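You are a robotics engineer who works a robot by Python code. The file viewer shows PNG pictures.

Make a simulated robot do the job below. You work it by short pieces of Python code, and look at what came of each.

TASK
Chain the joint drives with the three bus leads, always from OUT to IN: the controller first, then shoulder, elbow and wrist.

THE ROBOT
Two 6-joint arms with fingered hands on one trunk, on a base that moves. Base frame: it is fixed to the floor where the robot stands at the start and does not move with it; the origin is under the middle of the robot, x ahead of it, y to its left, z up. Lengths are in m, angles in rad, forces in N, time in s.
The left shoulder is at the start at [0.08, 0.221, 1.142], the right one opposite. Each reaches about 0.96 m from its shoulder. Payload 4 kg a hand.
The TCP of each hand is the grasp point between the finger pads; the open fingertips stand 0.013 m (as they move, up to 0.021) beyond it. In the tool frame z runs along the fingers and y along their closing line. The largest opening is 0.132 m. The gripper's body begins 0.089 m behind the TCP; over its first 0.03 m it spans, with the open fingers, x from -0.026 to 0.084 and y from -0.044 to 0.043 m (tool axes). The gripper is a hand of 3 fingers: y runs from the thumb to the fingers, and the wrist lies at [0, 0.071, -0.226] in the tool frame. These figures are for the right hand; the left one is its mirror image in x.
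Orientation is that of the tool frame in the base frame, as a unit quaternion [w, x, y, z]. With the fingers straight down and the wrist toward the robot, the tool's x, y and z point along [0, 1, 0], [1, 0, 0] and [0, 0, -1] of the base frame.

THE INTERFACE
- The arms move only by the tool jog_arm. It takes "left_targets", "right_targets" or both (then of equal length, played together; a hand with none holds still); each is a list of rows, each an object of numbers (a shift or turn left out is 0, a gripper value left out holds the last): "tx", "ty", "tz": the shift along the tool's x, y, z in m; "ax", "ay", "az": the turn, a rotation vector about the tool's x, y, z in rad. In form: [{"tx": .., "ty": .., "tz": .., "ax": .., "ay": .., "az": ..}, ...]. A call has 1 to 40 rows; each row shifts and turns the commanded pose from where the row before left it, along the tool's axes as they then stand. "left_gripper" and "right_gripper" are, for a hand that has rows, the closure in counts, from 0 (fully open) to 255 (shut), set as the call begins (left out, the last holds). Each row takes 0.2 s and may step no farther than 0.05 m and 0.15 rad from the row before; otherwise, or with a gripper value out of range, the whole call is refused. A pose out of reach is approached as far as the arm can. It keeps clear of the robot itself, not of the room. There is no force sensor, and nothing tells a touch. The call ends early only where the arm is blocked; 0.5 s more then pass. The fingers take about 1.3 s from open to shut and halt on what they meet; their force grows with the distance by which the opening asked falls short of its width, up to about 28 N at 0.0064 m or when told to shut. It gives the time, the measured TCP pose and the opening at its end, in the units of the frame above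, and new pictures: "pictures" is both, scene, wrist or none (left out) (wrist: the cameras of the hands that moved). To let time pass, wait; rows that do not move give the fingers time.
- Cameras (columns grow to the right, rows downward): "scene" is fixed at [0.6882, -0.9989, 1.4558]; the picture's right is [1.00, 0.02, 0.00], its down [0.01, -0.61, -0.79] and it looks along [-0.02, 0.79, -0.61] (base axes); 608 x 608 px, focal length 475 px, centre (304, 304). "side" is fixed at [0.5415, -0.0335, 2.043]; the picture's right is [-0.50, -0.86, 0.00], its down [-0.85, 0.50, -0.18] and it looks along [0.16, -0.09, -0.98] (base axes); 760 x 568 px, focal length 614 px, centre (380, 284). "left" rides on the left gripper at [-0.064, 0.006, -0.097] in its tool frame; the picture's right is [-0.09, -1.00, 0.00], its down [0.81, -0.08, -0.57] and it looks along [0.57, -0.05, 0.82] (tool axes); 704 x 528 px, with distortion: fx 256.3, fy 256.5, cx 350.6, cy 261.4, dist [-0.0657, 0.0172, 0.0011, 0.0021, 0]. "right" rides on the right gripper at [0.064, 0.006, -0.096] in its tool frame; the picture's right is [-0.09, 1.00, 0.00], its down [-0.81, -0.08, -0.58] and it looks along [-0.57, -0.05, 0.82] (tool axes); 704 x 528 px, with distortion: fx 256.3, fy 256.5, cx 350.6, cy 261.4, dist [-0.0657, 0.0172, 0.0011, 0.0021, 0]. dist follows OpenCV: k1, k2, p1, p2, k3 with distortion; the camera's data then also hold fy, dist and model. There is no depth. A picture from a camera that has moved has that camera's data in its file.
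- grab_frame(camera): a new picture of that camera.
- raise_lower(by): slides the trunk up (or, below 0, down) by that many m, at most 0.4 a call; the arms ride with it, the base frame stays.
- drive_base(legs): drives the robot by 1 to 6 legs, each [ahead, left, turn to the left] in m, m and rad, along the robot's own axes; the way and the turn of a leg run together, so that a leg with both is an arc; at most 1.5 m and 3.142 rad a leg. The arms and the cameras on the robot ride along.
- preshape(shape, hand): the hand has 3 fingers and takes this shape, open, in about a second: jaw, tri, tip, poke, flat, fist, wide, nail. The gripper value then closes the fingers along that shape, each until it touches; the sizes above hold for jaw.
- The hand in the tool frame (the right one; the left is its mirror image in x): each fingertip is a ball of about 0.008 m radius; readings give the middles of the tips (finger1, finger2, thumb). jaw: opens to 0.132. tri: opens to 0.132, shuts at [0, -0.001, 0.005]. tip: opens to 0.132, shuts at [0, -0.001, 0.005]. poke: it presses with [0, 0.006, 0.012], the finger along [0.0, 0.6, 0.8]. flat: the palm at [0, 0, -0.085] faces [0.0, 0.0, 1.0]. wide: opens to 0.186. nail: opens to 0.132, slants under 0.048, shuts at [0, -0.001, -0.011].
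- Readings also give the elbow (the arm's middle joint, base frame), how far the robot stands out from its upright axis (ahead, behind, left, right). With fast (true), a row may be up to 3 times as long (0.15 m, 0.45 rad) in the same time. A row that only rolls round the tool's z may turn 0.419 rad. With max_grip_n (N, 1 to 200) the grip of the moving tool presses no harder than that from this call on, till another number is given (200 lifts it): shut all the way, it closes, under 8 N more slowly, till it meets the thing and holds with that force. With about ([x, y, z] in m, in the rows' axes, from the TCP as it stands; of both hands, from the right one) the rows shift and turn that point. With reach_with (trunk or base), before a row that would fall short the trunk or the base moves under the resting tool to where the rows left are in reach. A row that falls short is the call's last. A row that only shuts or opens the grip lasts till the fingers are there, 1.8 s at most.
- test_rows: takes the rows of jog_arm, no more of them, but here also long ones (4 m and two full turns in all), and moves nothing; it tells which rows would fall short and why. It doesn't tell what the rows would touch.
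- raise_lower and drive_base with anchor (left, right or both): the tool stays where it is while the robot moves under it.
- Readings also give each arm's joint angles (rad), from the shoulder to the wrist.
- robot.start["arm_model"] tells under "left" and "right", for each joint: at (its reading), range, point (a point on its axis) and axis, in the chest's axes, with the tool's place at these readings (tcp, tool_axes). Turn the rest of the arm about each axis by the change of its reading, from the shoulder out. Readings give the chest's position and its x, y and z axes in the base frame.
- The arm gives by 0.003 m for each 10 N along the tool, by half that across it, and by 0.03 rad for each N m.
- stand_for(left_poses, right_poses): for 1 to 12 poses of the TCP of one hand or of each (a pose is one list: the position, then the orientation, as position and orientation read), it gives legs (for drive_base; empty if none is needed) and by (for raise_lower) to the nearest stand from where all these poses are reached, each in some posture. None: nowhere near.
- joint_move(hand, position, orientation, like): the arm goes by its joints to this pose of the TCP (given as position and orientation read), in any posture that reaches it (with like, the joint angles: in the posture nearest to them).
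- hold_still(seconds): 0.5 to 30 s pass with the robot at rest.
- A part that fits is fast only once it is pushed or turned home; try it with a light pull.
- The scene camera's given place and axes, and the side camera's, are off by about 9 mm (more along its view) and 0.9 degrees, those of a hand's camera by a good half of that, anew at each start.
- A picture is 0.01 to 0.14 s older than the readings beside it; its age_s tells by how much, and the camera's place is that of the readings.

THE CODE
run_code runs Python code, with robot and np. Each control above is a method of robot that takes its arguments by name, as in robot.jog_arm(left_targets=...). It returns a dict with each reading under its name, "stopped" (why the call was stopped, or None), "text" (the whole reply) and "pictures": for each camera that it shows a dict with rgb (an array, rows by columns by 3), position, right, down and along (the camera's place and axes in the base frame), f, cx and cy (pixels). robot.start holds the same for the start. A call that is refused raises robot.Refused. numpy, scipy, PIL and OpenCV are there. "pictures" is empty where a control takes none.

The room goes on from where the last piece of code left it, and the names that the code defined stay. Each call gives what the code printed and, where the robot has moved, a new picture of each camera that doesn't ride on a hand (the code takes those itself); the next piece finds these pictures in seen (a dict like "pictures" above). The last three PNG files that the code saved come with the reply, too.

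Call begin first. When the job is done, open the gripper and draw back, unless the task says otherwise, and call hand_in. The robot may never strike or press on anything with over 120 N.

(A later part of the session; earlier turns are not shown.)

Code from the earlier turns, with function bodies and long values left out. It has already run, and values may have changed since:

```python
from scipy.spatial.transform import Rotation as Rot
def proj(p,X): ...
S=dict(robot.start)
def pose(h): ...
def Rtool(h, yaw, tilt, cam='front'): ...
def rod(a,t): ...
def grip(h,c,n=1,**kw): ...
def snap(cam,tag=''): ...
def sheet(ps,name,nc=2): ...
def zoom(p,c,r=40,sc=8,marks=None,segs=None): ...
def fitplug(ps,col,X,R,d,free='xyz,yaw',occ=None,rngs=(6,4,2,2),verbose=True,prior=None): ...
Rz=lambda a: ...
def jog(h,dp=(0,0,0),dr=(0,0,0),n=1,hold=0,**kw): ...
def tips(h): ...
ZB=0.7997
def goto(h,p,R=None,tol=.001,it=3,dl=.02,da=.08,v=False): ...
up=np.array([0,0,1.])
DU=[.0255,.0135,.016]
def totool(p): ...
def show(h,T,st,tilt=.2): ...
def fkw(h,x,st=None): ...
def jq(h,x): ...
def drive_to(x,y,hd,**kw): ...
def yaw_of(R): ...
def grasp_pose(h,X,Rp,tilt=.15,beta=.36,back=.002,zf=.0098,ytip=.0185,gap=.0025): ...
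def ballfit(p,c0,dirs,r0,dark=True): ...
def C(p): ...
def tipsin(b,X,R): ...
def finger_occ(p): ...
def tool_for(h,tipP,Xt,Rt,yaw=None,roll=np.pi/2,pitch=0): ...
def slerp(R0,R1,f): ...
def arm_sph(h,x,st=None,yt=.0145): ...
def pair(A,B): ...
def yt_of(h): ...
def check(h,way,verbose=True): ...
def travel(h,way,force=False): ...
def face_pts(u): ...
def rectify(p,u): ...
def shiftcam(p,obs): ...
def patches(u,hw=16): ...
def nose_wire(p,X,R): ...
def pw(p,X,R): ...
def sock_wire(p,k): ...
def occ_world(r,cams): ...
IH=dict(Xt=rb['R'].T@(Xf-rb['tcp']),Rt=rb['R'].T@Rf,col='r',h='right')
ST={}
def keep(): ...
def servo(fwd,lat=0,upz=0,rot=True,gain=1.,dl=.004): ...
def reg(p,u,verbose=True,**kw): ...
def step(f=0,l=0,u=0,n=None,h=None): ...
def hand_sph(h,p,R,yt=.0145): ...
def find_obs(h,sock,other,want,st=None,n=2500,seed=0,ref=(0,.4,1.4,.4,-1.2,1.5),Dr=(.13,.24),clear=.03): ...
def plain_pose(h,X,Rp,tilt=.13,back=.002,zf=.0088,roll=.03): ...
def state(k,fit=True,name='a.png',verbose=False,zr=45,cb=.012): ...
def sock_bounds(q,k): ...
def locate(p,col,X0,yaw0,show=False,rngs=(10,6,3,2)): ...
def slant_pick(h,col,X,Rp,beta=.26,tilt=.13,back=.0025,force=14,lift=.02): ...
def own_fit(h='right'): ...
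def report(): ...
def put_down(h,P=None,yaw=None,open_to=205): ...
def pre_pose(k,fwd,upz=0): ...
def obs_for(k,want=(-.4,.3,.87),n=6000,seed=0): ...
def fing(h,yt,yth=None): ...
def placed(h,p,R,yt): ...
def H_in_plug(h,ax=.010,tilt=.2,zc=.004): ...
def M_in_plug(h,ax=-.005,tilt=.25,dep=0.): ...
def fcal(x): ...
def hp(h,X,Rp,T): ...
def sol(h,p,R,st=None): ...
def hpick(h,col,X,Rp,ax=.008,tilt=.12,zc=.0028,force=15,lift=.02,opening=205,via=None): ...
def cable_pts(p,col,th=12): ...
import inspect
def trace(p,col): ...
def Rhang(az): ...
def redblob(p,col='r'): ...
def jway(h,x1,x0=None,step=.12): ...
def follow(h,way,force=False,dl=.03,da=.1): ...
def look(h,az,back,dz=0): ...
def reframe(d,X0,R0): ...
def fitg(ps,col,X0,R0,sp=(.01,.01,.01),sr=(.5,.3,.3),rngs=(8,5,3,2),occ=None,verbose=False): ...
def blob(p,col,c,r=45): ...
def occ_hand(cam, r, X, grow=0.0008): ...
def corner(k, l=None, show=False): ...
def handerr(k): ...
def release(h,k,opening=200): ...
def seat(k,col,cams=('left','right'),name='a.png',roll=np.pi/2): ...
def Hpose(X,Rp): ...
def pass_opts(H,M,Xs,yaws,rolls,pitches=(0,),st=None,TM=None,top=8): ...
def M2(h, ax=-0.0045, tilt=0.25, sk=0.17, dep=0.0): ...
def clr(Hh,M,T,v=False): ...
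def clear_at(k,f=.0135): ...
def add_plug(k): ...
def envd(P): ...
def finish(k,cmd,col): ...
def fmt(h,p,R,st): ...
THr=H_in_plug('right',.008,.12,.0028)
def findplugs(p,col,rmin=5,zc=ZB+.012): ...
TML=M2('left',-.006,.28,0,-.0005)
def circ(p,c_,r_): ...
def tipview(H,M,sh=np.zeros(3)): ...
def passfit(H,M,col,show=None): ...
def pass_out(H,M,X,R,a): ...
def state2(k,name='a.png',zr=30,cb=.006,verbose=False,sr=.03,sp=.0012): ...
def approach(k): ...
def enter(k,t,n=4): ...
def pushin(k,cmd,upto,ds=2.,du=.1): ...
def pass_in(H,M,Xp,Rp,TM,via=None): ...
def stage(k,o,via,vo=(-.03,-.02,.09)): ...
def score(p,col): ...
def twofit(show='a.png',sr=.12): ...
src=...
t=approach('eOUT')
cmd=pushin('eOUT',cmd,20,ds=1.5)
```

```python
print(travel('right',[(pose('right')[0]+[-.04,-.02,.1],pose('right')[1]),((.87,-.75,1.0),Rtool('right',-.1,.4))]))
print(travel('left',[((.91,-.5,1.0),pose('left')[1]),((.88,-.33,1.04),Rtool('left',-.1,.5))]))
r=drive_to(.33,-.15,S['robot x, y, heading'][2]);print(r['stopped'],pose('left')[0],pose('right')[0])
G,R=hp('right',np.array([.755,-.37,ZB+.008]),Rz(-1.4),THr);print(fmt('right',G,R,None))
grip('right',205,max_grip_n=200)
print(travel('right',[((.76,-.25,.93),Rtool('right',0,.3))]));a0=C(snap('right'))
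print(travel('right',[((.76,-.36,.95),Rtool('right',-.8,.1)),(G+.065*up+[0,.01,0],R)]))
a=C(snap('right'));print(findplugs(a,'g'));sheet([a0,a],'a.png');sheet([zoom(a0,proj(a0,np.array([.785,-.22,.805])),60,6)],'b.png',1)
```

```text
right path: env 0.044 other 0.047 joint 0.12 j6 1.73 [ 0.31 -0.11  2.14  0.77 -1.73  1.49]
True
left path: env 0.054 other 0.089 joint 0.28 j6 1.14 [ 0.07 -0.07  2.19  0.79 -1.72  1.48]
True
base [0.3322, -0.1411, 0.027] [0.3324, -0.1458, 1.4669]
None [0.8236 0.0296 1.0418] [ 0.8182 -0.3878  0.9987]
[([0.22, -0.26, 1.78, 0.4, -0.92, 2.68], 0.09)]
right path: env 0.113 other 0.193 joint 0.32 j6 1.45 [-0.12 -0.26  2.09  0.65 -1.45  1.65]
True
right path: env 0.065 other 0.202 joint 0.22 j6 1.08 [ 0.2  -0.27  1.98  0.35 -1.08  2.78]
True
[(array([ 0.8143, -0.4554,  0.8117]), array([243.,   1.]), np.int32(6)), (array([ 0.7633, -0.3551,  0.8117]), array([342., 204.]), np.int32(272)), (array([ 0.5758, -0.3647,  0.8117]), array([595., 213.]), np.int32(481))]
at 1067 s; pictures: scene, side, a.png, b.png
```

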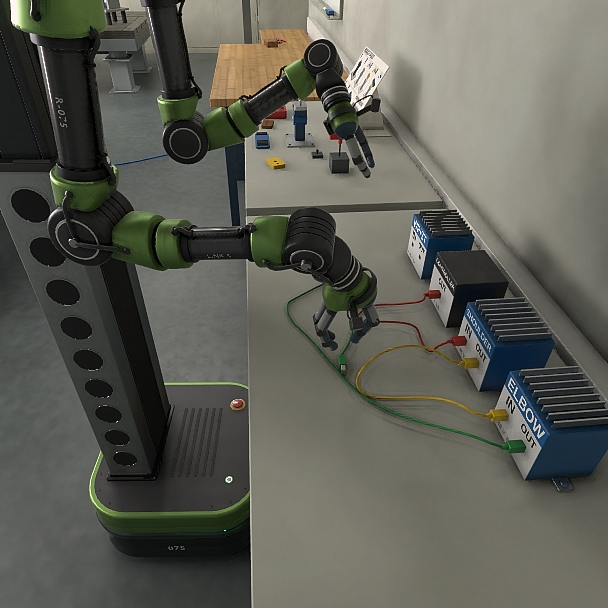

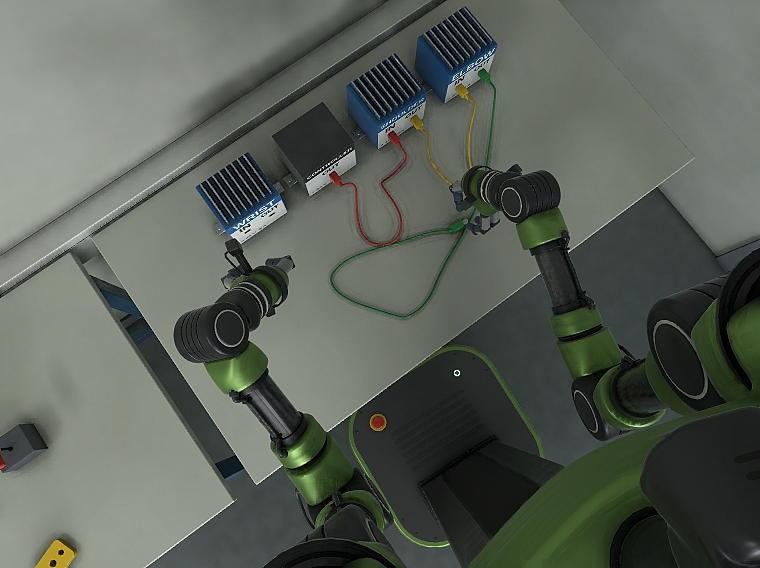

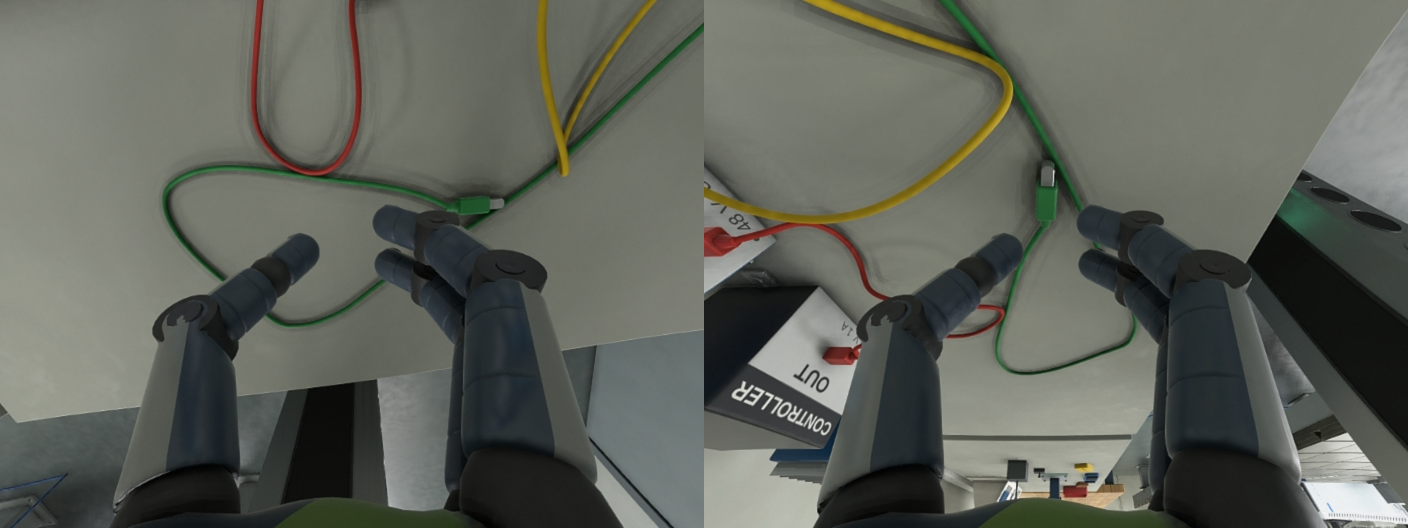

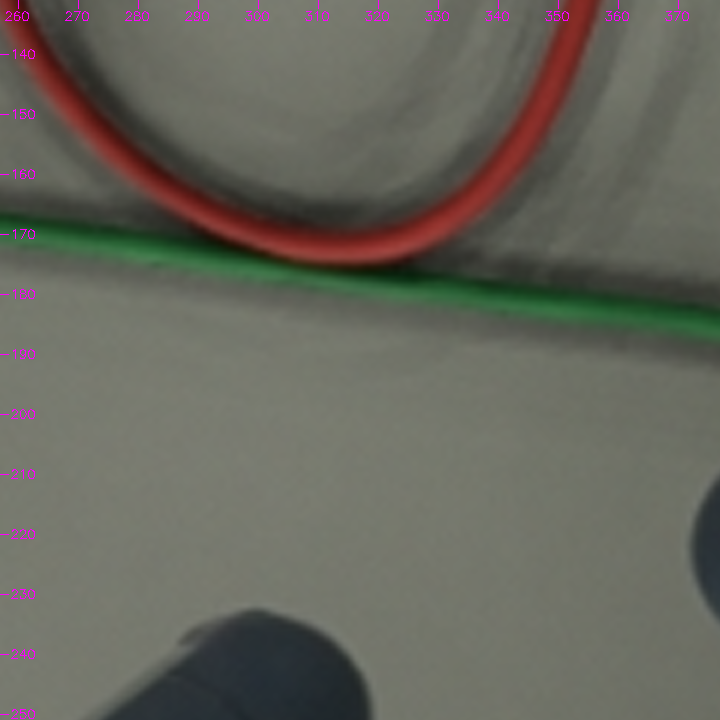

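```python
G1=locate(a,'g',np.array([.7633,-.3565,0]),-1.55);sheet([zoom(a,proj(a,G1[0]),40,6,segs=pw(a,*G1))],'b.png',1)
G,R=hp('right',*G1,H_in_plug('right',.007,0,.005));print(fmt('right',G,R,None),fmt('right',G+.045*up,R,None))
```

```text
X [ 0.7633 -0.3569  0.8077] ypr [-1.5552  0.      0.    ] d [0.0255 0.0135 0.016 ] n 88 med 0.32
[] []
at 1067 s; pictures: b.png
```

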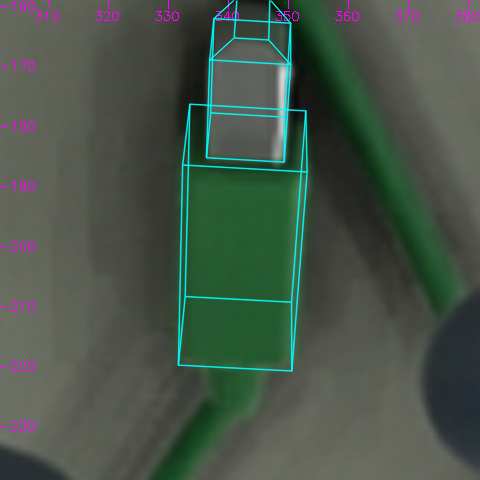

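```python
def H2(h,ax,tilt,zc,dy):
    T=H_in_plug(h,ax,tilt,zc);R=Rz(dy)@T[1];return np.array([ax,0,zc])-R@[0,0,.0045],R
for dy in(.09,.15,.2):
  for tl in(0,.04):
    G,R=hp('right',*G1,H2('right',.007,tl,.005,dy));print(dy,tl,fmt('right',G,R,None),fmt('right',G+.045*up,R,None))
```

```text
0.09 0 [([0.07, -0.27, 1.79, 0.12, -0.84, 2.95], 0.099)] [([0.07, -0.28, 1.93, 0.11, -0.96, 2.97], 0.144)]
0.09 0.04 [([0.1, -0.27, 1.79, 0.19, -0.85, 2.9], 0.098)] [([0.1, -0.28, 1.93, 0.17, -0.98, 2.93], 0.143)]
0.15 0 [([0.08, -0.27, 1.79, 0.19, -0.85, 2.85], 0.099)] [([0.08, -0.28, 1.93, 0.17, -0.98, 2.88], 0.144)]
0.15 0.04 [([0.11, -0.26, 1.79, 0.25, -0.87, 2.81], 0.098)] [([0.11, -0.27, 1.93, 0.23, -0.99, 2.84], 0.143)]
0.2 0 [([0.09, -0.26, 1.79, 0.24, -0.86, 2.77], 0.099)] [([0.09, -0.28, 1.93, 0.22, -0.99, 2.8], 0.144)]
0.2 0.04 [([0.13, -0.26, 1.78, 0.3, -0.88, 2.73], 0.098)] [([0.13, -0.27, 1.92, 0.27, -1.01, 2.77], 0.143)]
at 1067 s; pictures: none, as the robot has not moved
```

```python
def hpick2(h,col,X,Rp,T,force=15,lift=.02,opening=205):
    grip(h,opening,max_grip_n=200);G,R=hp(h,X,Rp,T)
    if not travel(h,[(G+.045*up,R)]): return None
    goto(h,G+.02*up,R,dl=.008,it=2)
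    for it in range(2):
        a=C(snap(h));X,Rp,_=fitplug([a],col,X,Rp,DU,'xy,yaw',occ=[finger_occ(a)],verbose=False)
        G,_R=hp(h,X,Rp,T);d=G-a['tcp']
        if it==0: d[2]+=.004
        jog(h,d,n=4 if it==0 else 2,hold=2)
    b=C(snap(h));X,Rp,_=fitplug([b],col,X,Rp,DU,'xy,yaw',occ=[finger_occ(b)],verbose=False);print('before',tipsin(b,X,Rp).round(1).tolist())
    grip(h,255,max_grip_n=force)
    c=C(snap(h));X,Rp,_=fitplug([c],col,X,Rp,DU,'xy,yaw',occ=[finger_occ(c)]);print('closed',tipsin(c,X,Rp).round(1).tolist(),S[h+'_grip_width'])
    IH.update(Xt=c['R'].T@(X-c['tcp']),Rt=c['R'].T@Rp,col=col,h=h)
    jog(h,lift*up,n=4,hold=3);d=C(snap(h));print('lifted',S[h+'_grip_width'])
    sheet([zoom(q,(350,240),60,4) for q in(b,c)]+[zoom(d,(350,240),60,4,segs=pw(totool(d),IH['Xt'],IH['Rt']))],'a.png',3)
    return True
print(hpick2('right','g',*G1,H2('right',.007,.02,.0042,.13),force=10,lift=.008))
```

```text
right path: env 0.047 other 0.279 joint 0.11 j6 0.98 [ 0.09 -0.28  1.93  0.18 -0.98  2.89]
before [[21.7, -20.1, 5.6], [-1.9, -23.0, 6.0], [5.1, 21.8, 5.7]]
X [ 0.7621 -0.3564  0.8077] ypr [-1.5332  0.      0.    ] d [0.0255 0.0135 0.016 ] n 58 med 0.20
closed [[20.1, -11.1, 4.6], [-3.1, -13.9, 6.0], [6.2, 12.6, 5.5]] 0.0054
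lifted 0.0064
True
at 1075 s; pictures: scene, side, a.png
```

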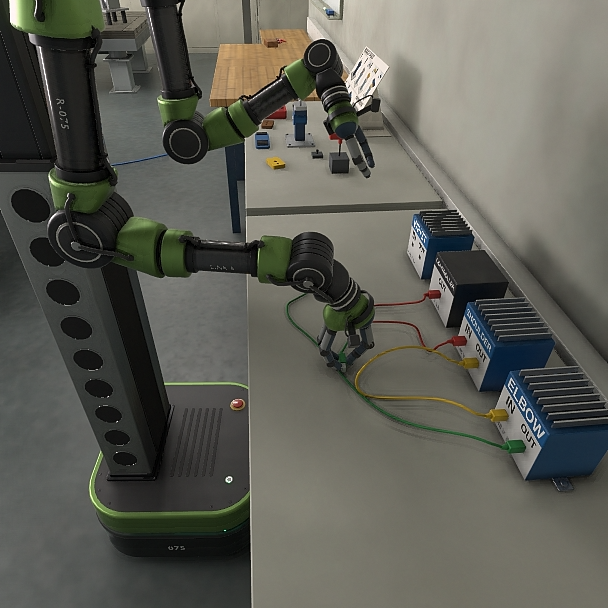

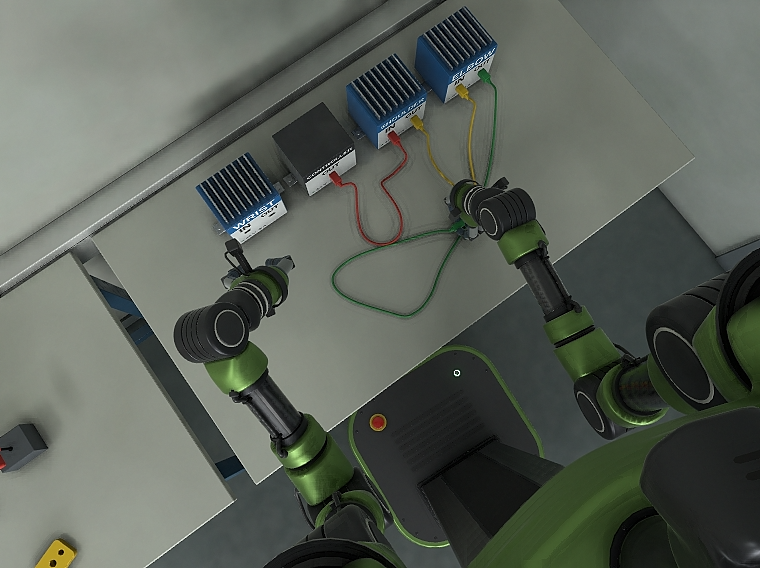

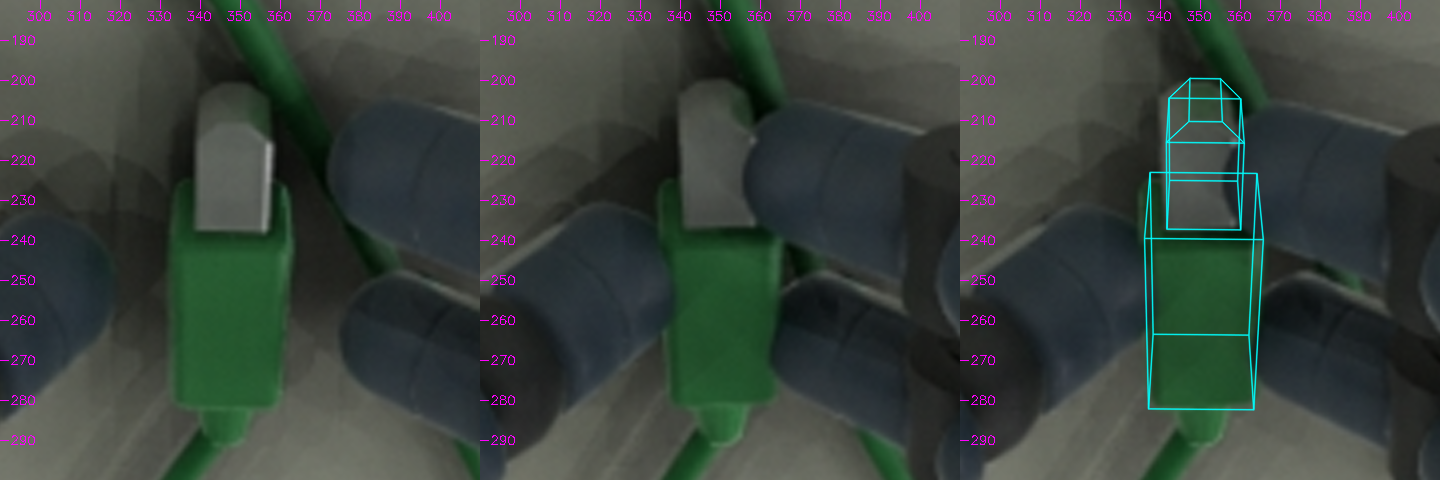

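```python
Pn=np.array([.772,-.307,ZB+.008]);pp_,Rr=Hpose(Pn,Rz(-1.3))
goto('right',pp_+.008*up,Rr,it=1,dl=.008,da=.04);goto('right',pp_+.0005*up,Rr,it=1,dl=.003)
grip('right',205,max_grip_n=200);jog('right',.035*up,n=3,hold=3)
a=C(snap('right'));G1=locate(a,'g',Pn,-1.3);sheet([zoom(a,proj(a,G1[0]),70,5,segs=pw(a,*G1))],'b.png',1)
```

```text
X [ 0.772  -0.31    0.8077] ypr [-1.5593  0.      0.    ] d [0.0255 0.0135 0.016 ] n 97 med 0.12
at 1081 s; pictures: scene, side, b.png
```

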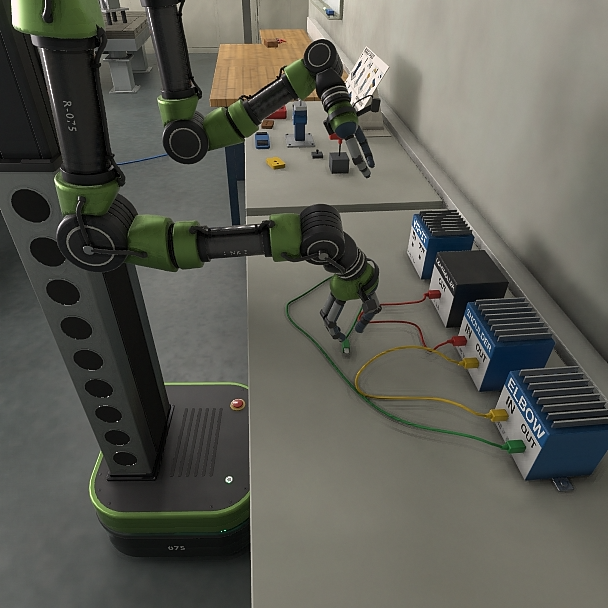

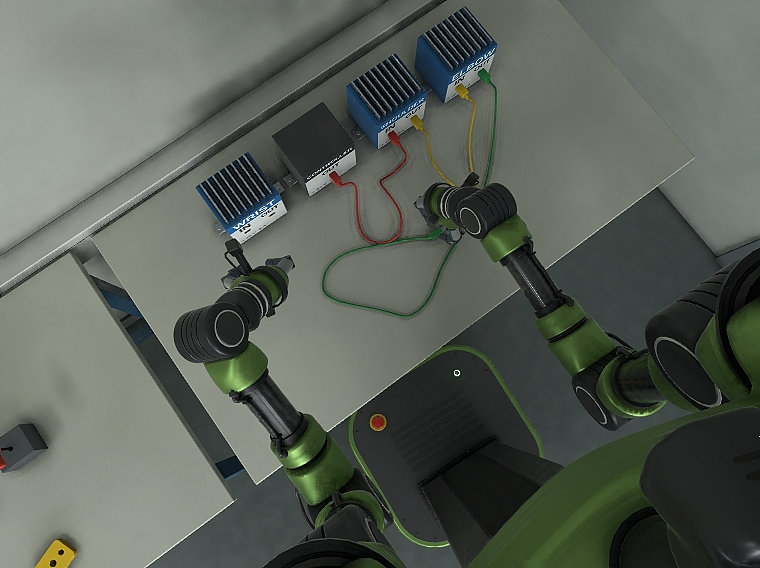

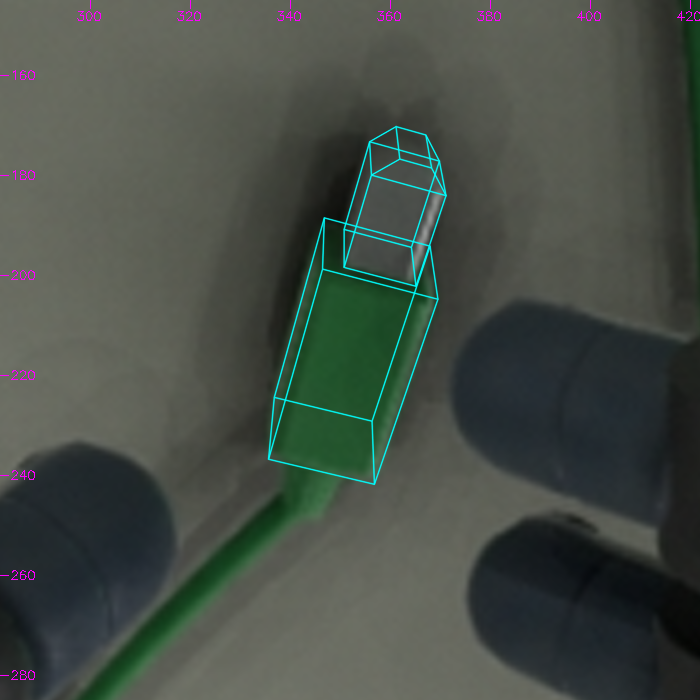

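```python
T=H2('right',.0075,.12,.0024,.15);G,R=hp('right',*G1,T);print(fmt('right',G,R,None),fmt('right',G+.045*up,R,None))
print(hpick2('right','g',*G1,T));d=own_fit('right')
```

```text
[([0.01, -0.23, 1.75, 0.24, -0.85, 2.94], 0.09)] [([0.01, -0.24, 1.89, 0.22, -0.98, 2.98], 0.135)]
right path: env 0.042 other 0.267 joint 0.02 j6 0.98 [ 0.01 -0.24  1.89  0.22 -0.98  2.98]
before [[22.6, -18.9, 1.7], [-0.8, -22.5, 4.6], [5.7, 22.9, 4.1]]
X [ 0.772  -0.3098  0.8077] ypr [-1.5555  0.      0.    ] d [0.0255 0.0135 0.016 ] n 59 med 0.53
closed [[22.0, -9.6, 1.1], [-1.1, -13.4, 4.5], [6.5, 12.7, 4.9]] 0.01
lifted 0.0099
True
own fit shift [0.3 0.3 0.4] [5.5 0.5 0.4]
in-grasp roll -5.7 tilt -5.9 tips [[21.6, -10.0, 1.9], [-1.6, -13.3, 5.4], [6.2, 12.7, 3.3]]
at 1090 s; pictures: scene, side, a.png
```

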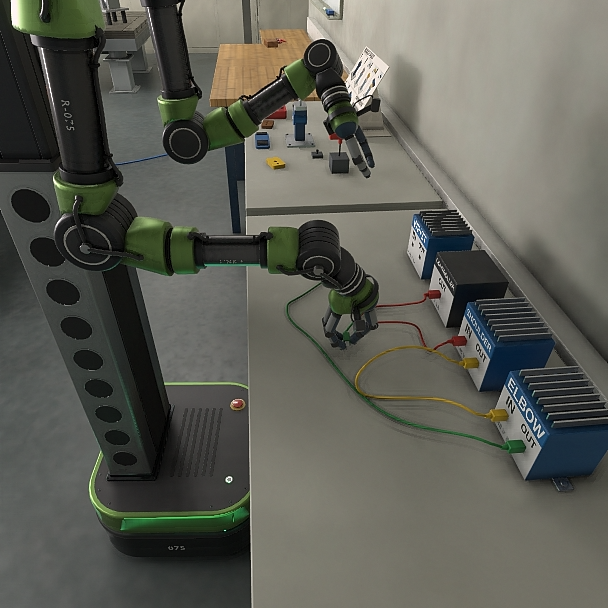

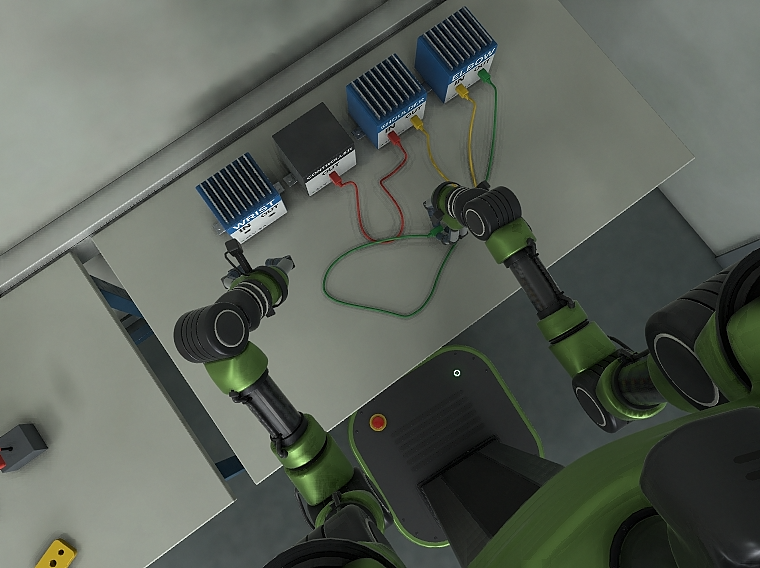

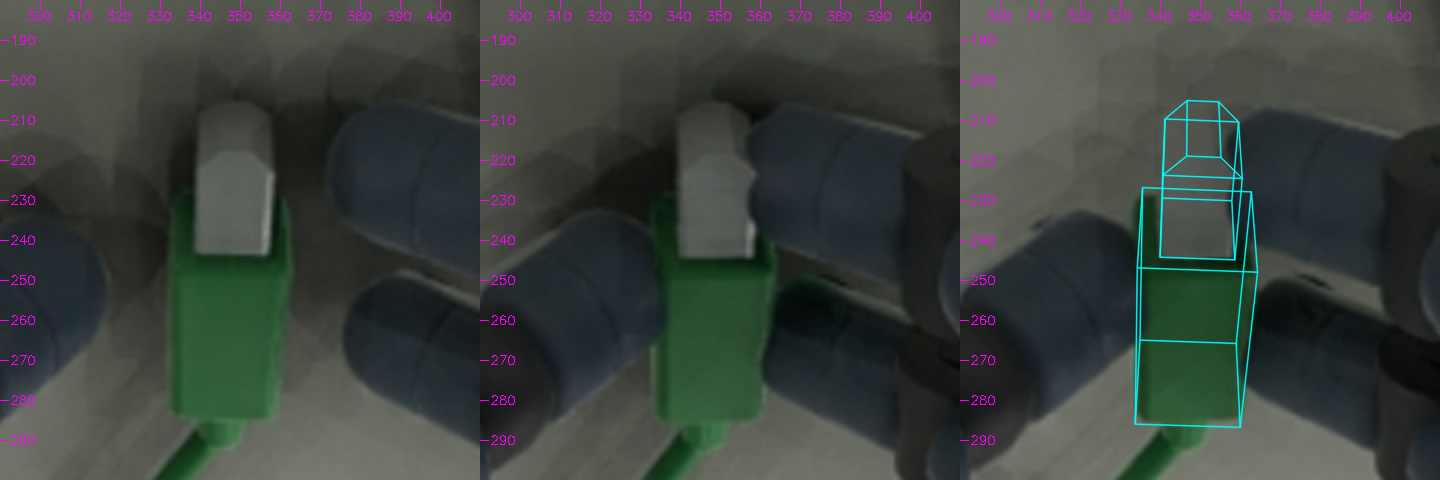

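```python
s0=snap('side')
print(travel('right',[Hpose(np.array([.765,-.30,.87]),Rz(-1.2))]))
l=C(snap('left'));s1=snap('side');sc_=snap('scene')
sheet([zoom(s0,(385,240),35,8),zoom(s1,(385,240),35,8),zoom(sc_,(360,310),35,8),zoom(l,proj(l,np.array([.785,-.22,.805])),35,8)],'a.png')
```

```text
right path: env 0.028 other 0.265 joint 0.10 j6 0.97 [ 0.01 -0.15  1.88  0.37 -1.24  2.67]
True
at 1092 s; pictures: scene, side, a.png
```

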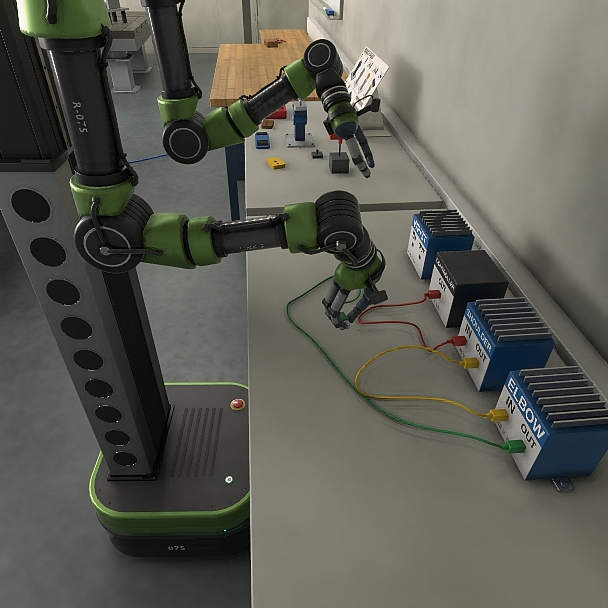

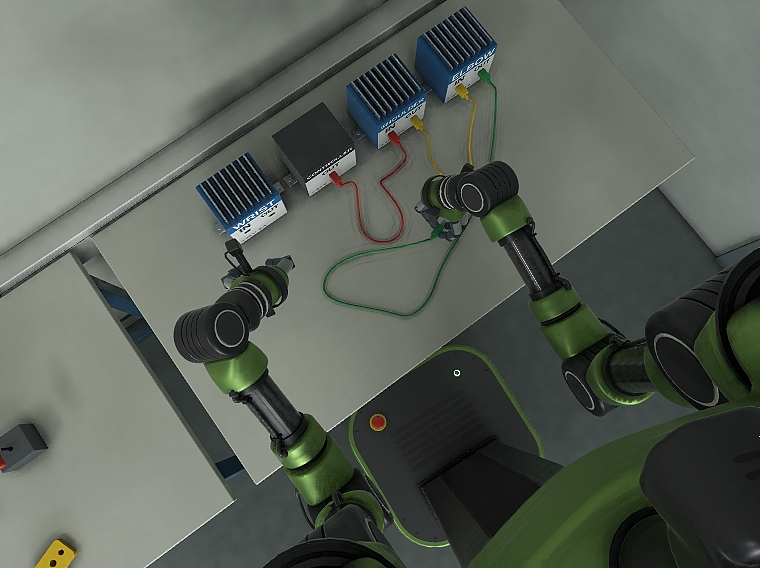

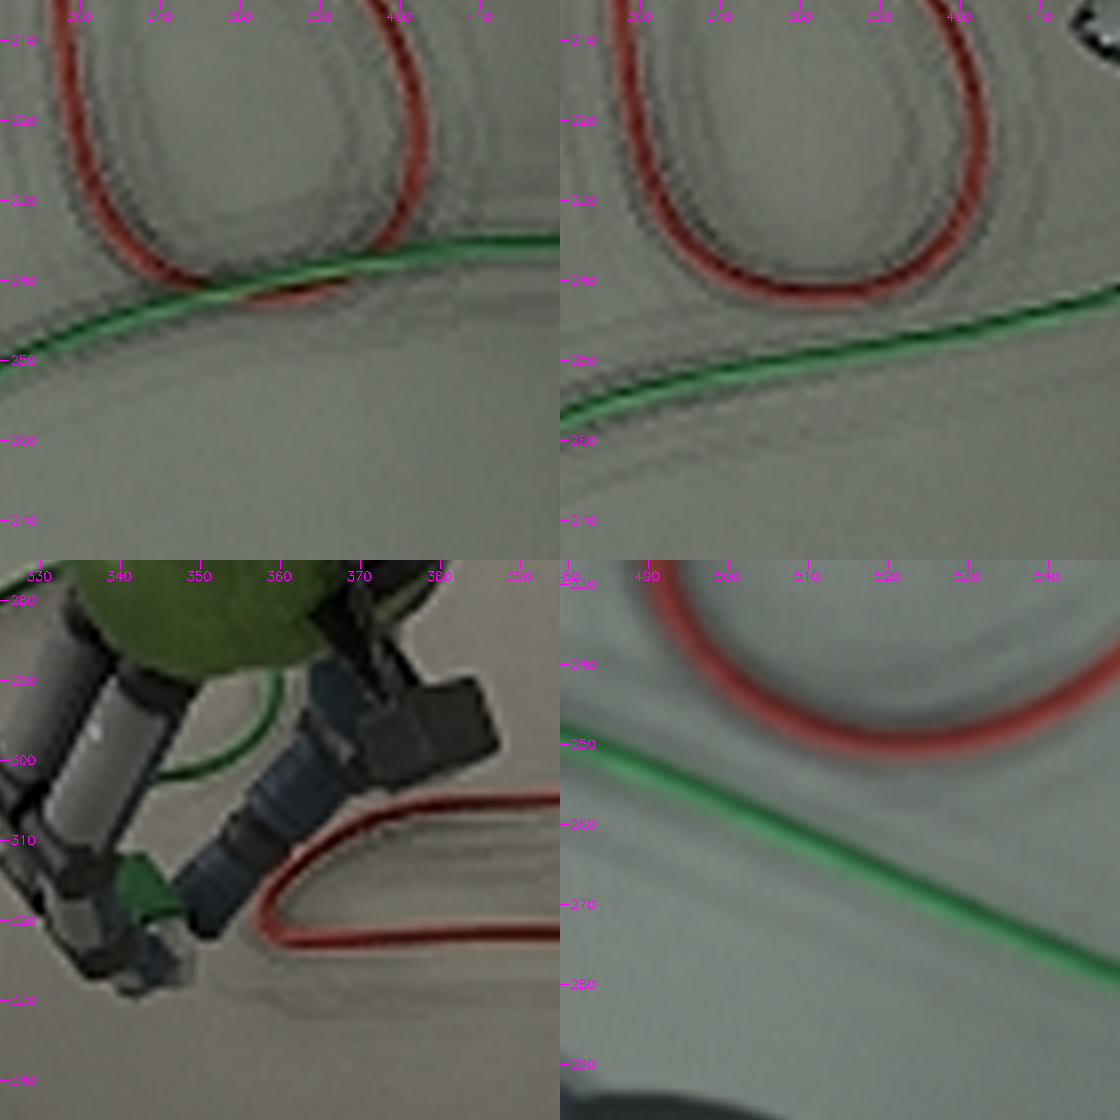

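```python
print(travel('left',[((.84,.08,1.04),Rtool('left',-.2,.55))]))
print(travel('right',[Hpose(np.array([.83,-.25,.94]),Rz(-.8)),Hpose(np.array([.84,-.15,.96]),Rz(-.3)@rod([1,0,0],.5))]))
d=own_fit('right')
po_=pass_opts('right','left',[(.84,-.13,.96)],(-.3,-.1),(.8,),TM=TML,top=4)
res=pass_in('right','left',np.array([.84,-.13,.96]),Rz(-.3)@rod([1,0,0],.8),M2('left',-.0062,.28,0,-.0007))
```

```text
left path: env 0.140 other 0.283 joint 0.16 j6 1.77 [ 0.24 -0.01  2.11  0.9  -1.85  1.28]
True
right path: env 0.076 other 0.160 joint 0.36 j6 1.30 [-0.1   0.12  1.71  1.05 -1.48  1.96]
True
own fit shift [1.9 0.7 1.5] [-4.6  0.2  0.2]
in-grasp roll -1.1 tilt -5.8 tips [[19.0, -10.8, 1.2], [-3.6, -14.2, 2.8], [4.0, 11.9, 1.1]]
(np.float64(0.32), np.float64(0.114), [0.84, -0.13, 0.96], -0.1, 0.8, 0, array([-0.01,  0.17,  1.43,  1.47, -1.6 ,  1.58]), array([-0.03,  0.02,  1.59,  1.49, -1.46,  1.42]))
(np.float64(0.23), np.float64(0.106), [0.84, -0.13, 0.96], -0.3, 0.8, 0, array([-0.02,  0.05,  1.58,  1.46, -1.4 ,  1.63]), array([-0.02,  0.14,  1.45,  1.49, -1.67,  1.38]))
clear [-0.6, -0.7, 1.3, 0.6, 1.3]
right path: env 0.118 other 0.161 joint 0.56 j6 1.40 [-0.02  0.05  1.58  1.46 -1.4   1.63]
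left path: env 0.124 other 0.034 joint 0.14 j6 1.81 [ 0.12  0.13  1.62  1.53 -1.81  1.53]
shift [-0.9 -0.1 -1.7] turn [-0.5 -0.7  0. ] bias [-0.32  0.11] M tips [[-0.7, 29.9, -17.8], [-23.6, 23.1, -17.3], [-12.4, 26.6, 27.6]] w 0.0095 0.0295
shift [-0.2  0.1 -2.7] turn [ 0.3 -0.6 -0.1] bias [0.19 0.21] M tips [[1.3, 15.4, -22.7], [-21.6, 8.5, -22.5], [-10.7, 12.5, 21.5]] w 0.0095 0.0273
shift [-0.4  0.  -2.2] turn [ 0.1 -1.  -0.3] bias [-0.51  0.15] M tips [[6.4, 2.1, -20.7], [-16.5, -4.9, -20.3], [-5.3, -1.1, 23.6]] w 0.0095 0.0273
at 1106 s; pictures: scene, side, a.png
```

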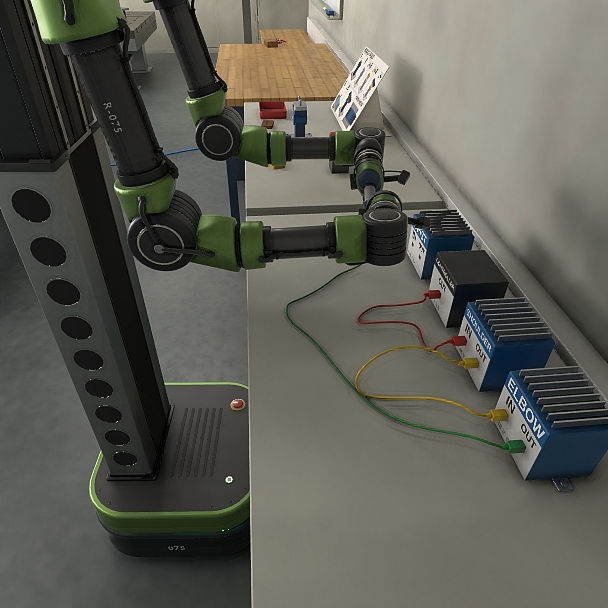

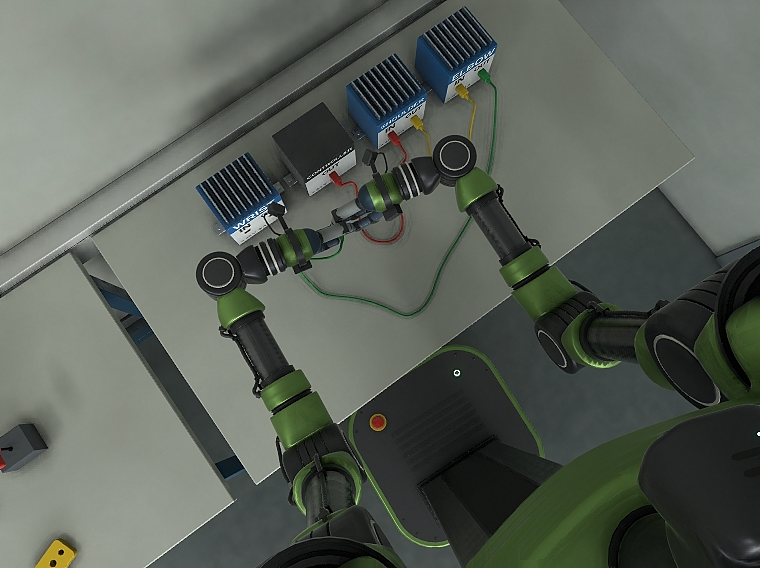

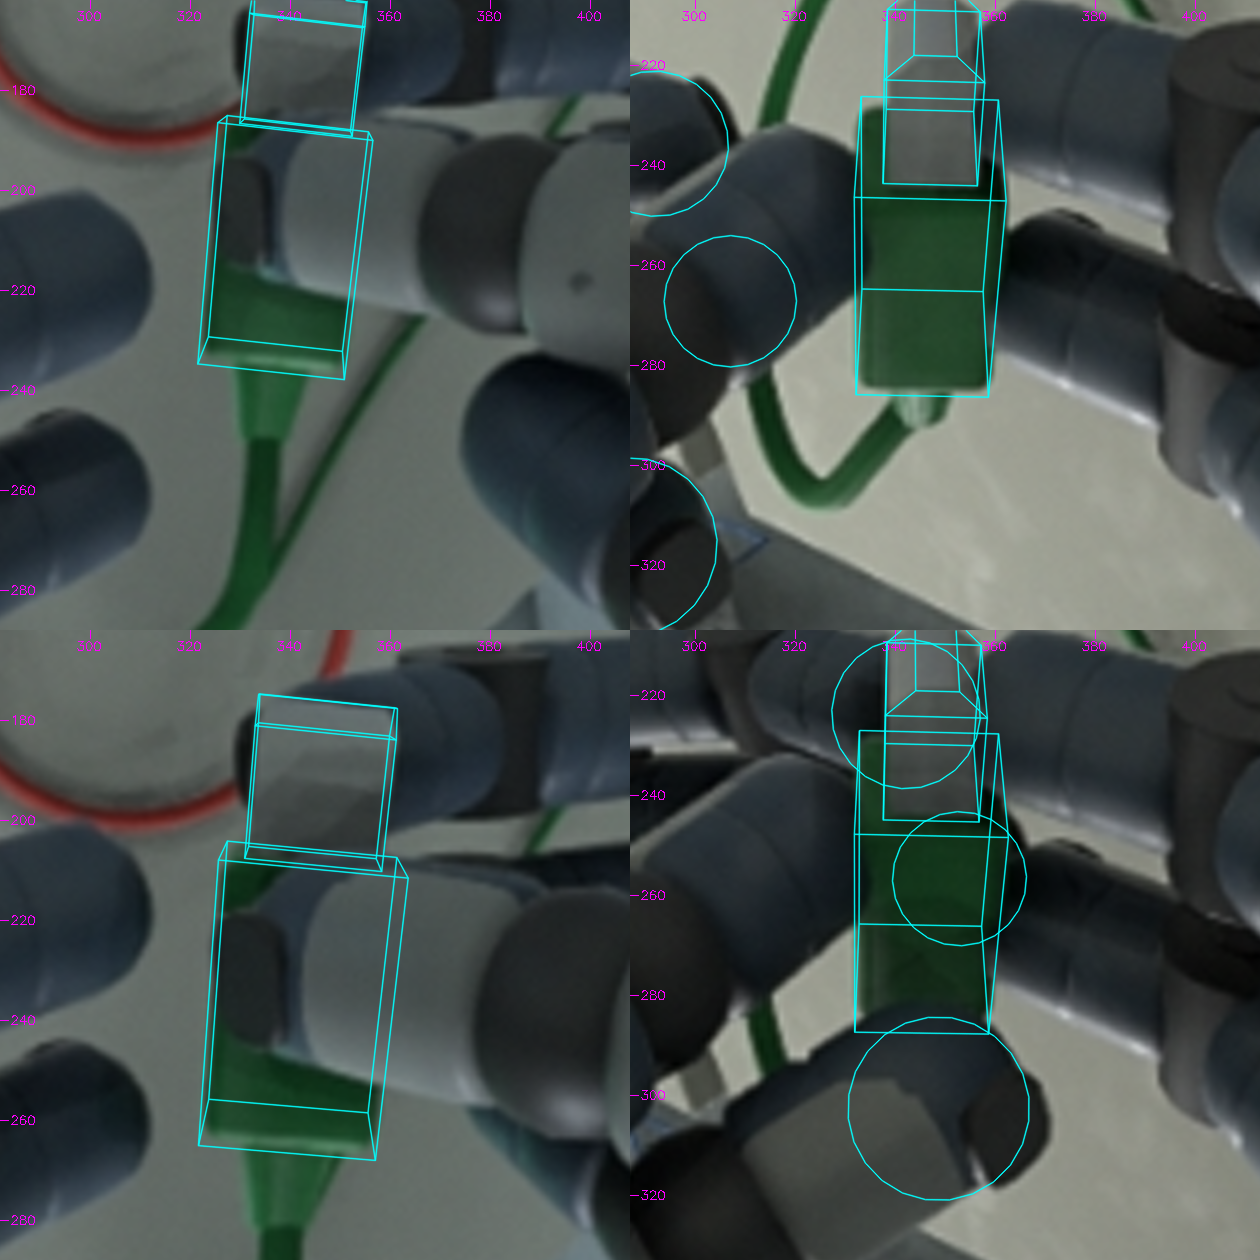

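```python
X,R,a=res
jog('left',R@np.array([-.0013,.0016,-.0013]),n=2,hold=3)
X,R,a,im0=passfit('right','left','g')
grip('left',255,max_grip_n=15)
X,R,a,im1=passfit('right','left','g');sheet(im0+im1,'b.png')
```

```text
shift [ 0.1  0.2 -2.7] turn [-0.4 -0.4 -0.2] bias [-0.56  0.09] M tips [[5.7, 4.3, -23.1], [-17.2, -2.6, -23.0], [-6.3, 0.8, 21.0]] w 0.0095 0.0273
shift [-0.2 -0.3 -3.3] turn [ 0.2 -5.8  4.6] bias [-0.54 -0.44] M tips [[5.3, 3.6, -13.6], [-18.9, 0.0, -9.5], [-5.3, 2.8, 14.1]] w 0.0093 0.0098
at 1109 s; pictures: scene, side, b.png
```

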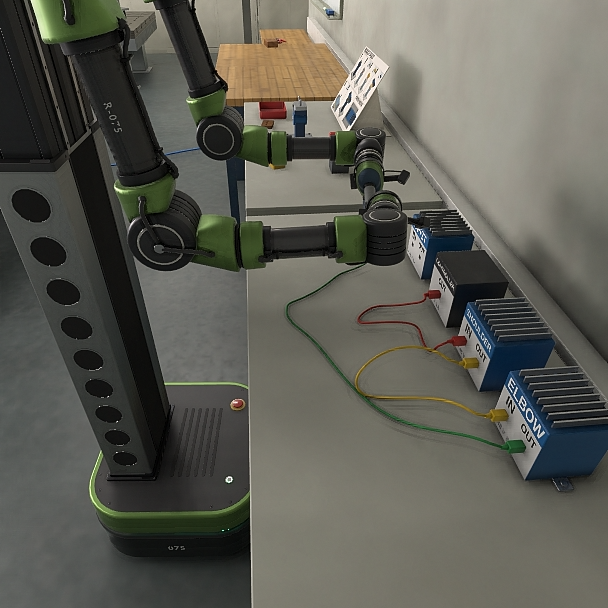

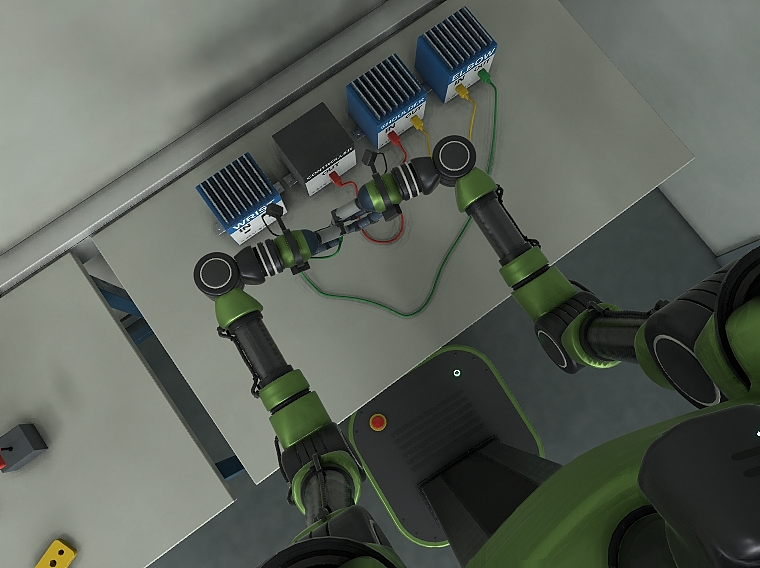

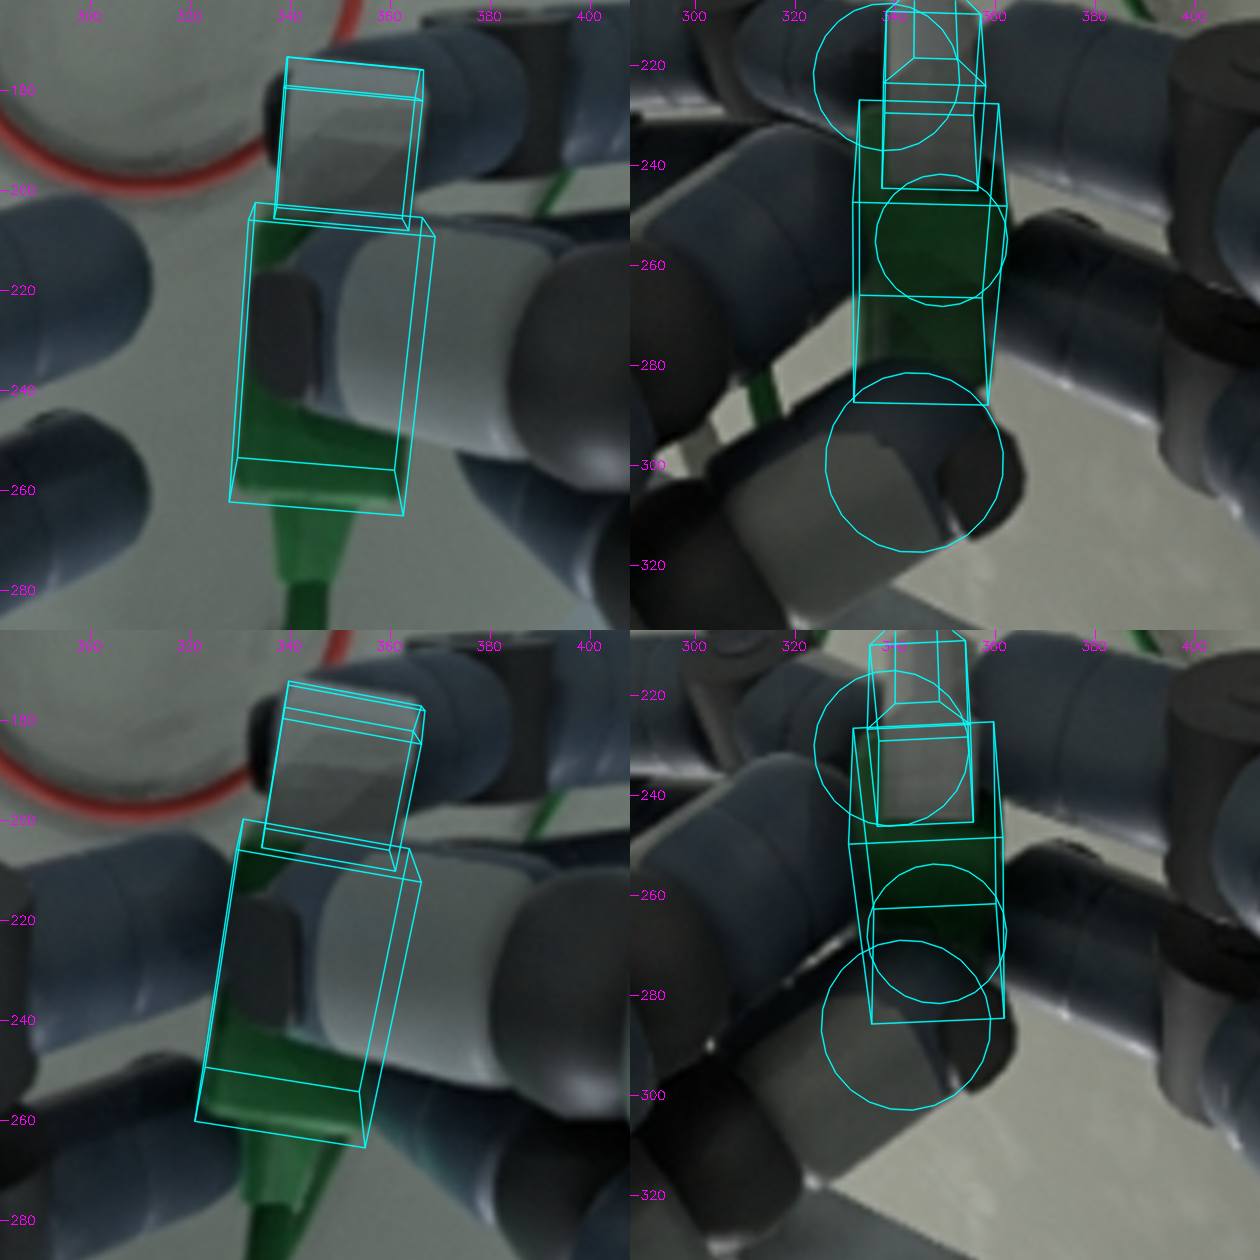

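```python
R=R@rod([0,0,1],-.06)
pass_out('right','left',X,R,a)
print(np.degrees(Rot.from_matrix(IH['Rt']@TML[1]).as_rotvec()@IH['Rt']))
clear_at('wIN')
ob=obs_for('wIN',want=(-.26,-.86,.42),n=25000)
for b in ob[:8]: print(round(b[1],3),b[2].round(2),b[3].round(3),b[5].round(2))
```

```text
shift [ 0.3  0.6 -0.1] turn [-2.3 -2.1  0.2] n [57, 55] tips [[4.3, 3.9, -13.5], [-19.5, -1.2, -8.7], [-5.2, 1.4, 14.5]] w 0.0098
[-1.4939 -7.1     1.3652]
wIN [-0.04  0.24  1.32  0.64 -1.21  1.59] clear [0.2 4.9 8.5 8.7] [0.009 0.011 0.009 0.02 ] cam [0.016 0.005 0.116] 0.958
big parts [ 23.8  19.3   8.7  54.7 103.2  23.  232.1 244.  218.9  92.8 394.3]
54 [(0.216, [-0.27, -0.84, 0.47], [-0.17, 0.17, 1.18, 1.3, -1.21, 1.07]), (0.208, [-0.17, -0.83, 0.52], [-0.16, 0.27, 1.11, 1.2, -1.31, 1.08])]
0.216 [-0.27 -0.84  0.47] [ 0.892 -0.102  0.845] [-0.17  0.17  1.18  1.3  -1.21  1.07]
0.208 [-0.17 -0.83  0.52] [ 0.907 -0.103  0.85 ] [-0.16  0.27  1.11  1.2  -1.31  1.08]
0.213 [-0.25 -0.84  0.49] [ 0.9   -0.095  0.848] [-0.2   0.16  1.21  1.32 -1.1   1.1 ]
0.207 [-0.18 -0.84  0.51] [ 0.905 -0.092  0.851] [-0.17  0.24  1.11  1.3  -1.23  1.11]
0.232 [-0.26 -0.88  0.4 ] [ 0.886 -0.107  0.85 ] [-0.1   0.19  1.08  1.49 -1.29  1.  ]
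0.211 [-0.24 -0.84  0.48] [ 0.922 -0.079  0.852] [-0.11  0.39  0.66  1.54 -1.45  0.25]
0.212 [-0.18 -0.79  0.59] [ 0.919 -0.11   0.856] [-0.19  0.23  1.21  1.08 -1.28  1.  ]
0.228 [-0.23 -0.88  0.43] [ 0.886 -0.092  0.868] [-0.1   0.22  1.04  1.59 -1.32  1.1 ]
at 1113 s; pictures: scene, side, a.png
```

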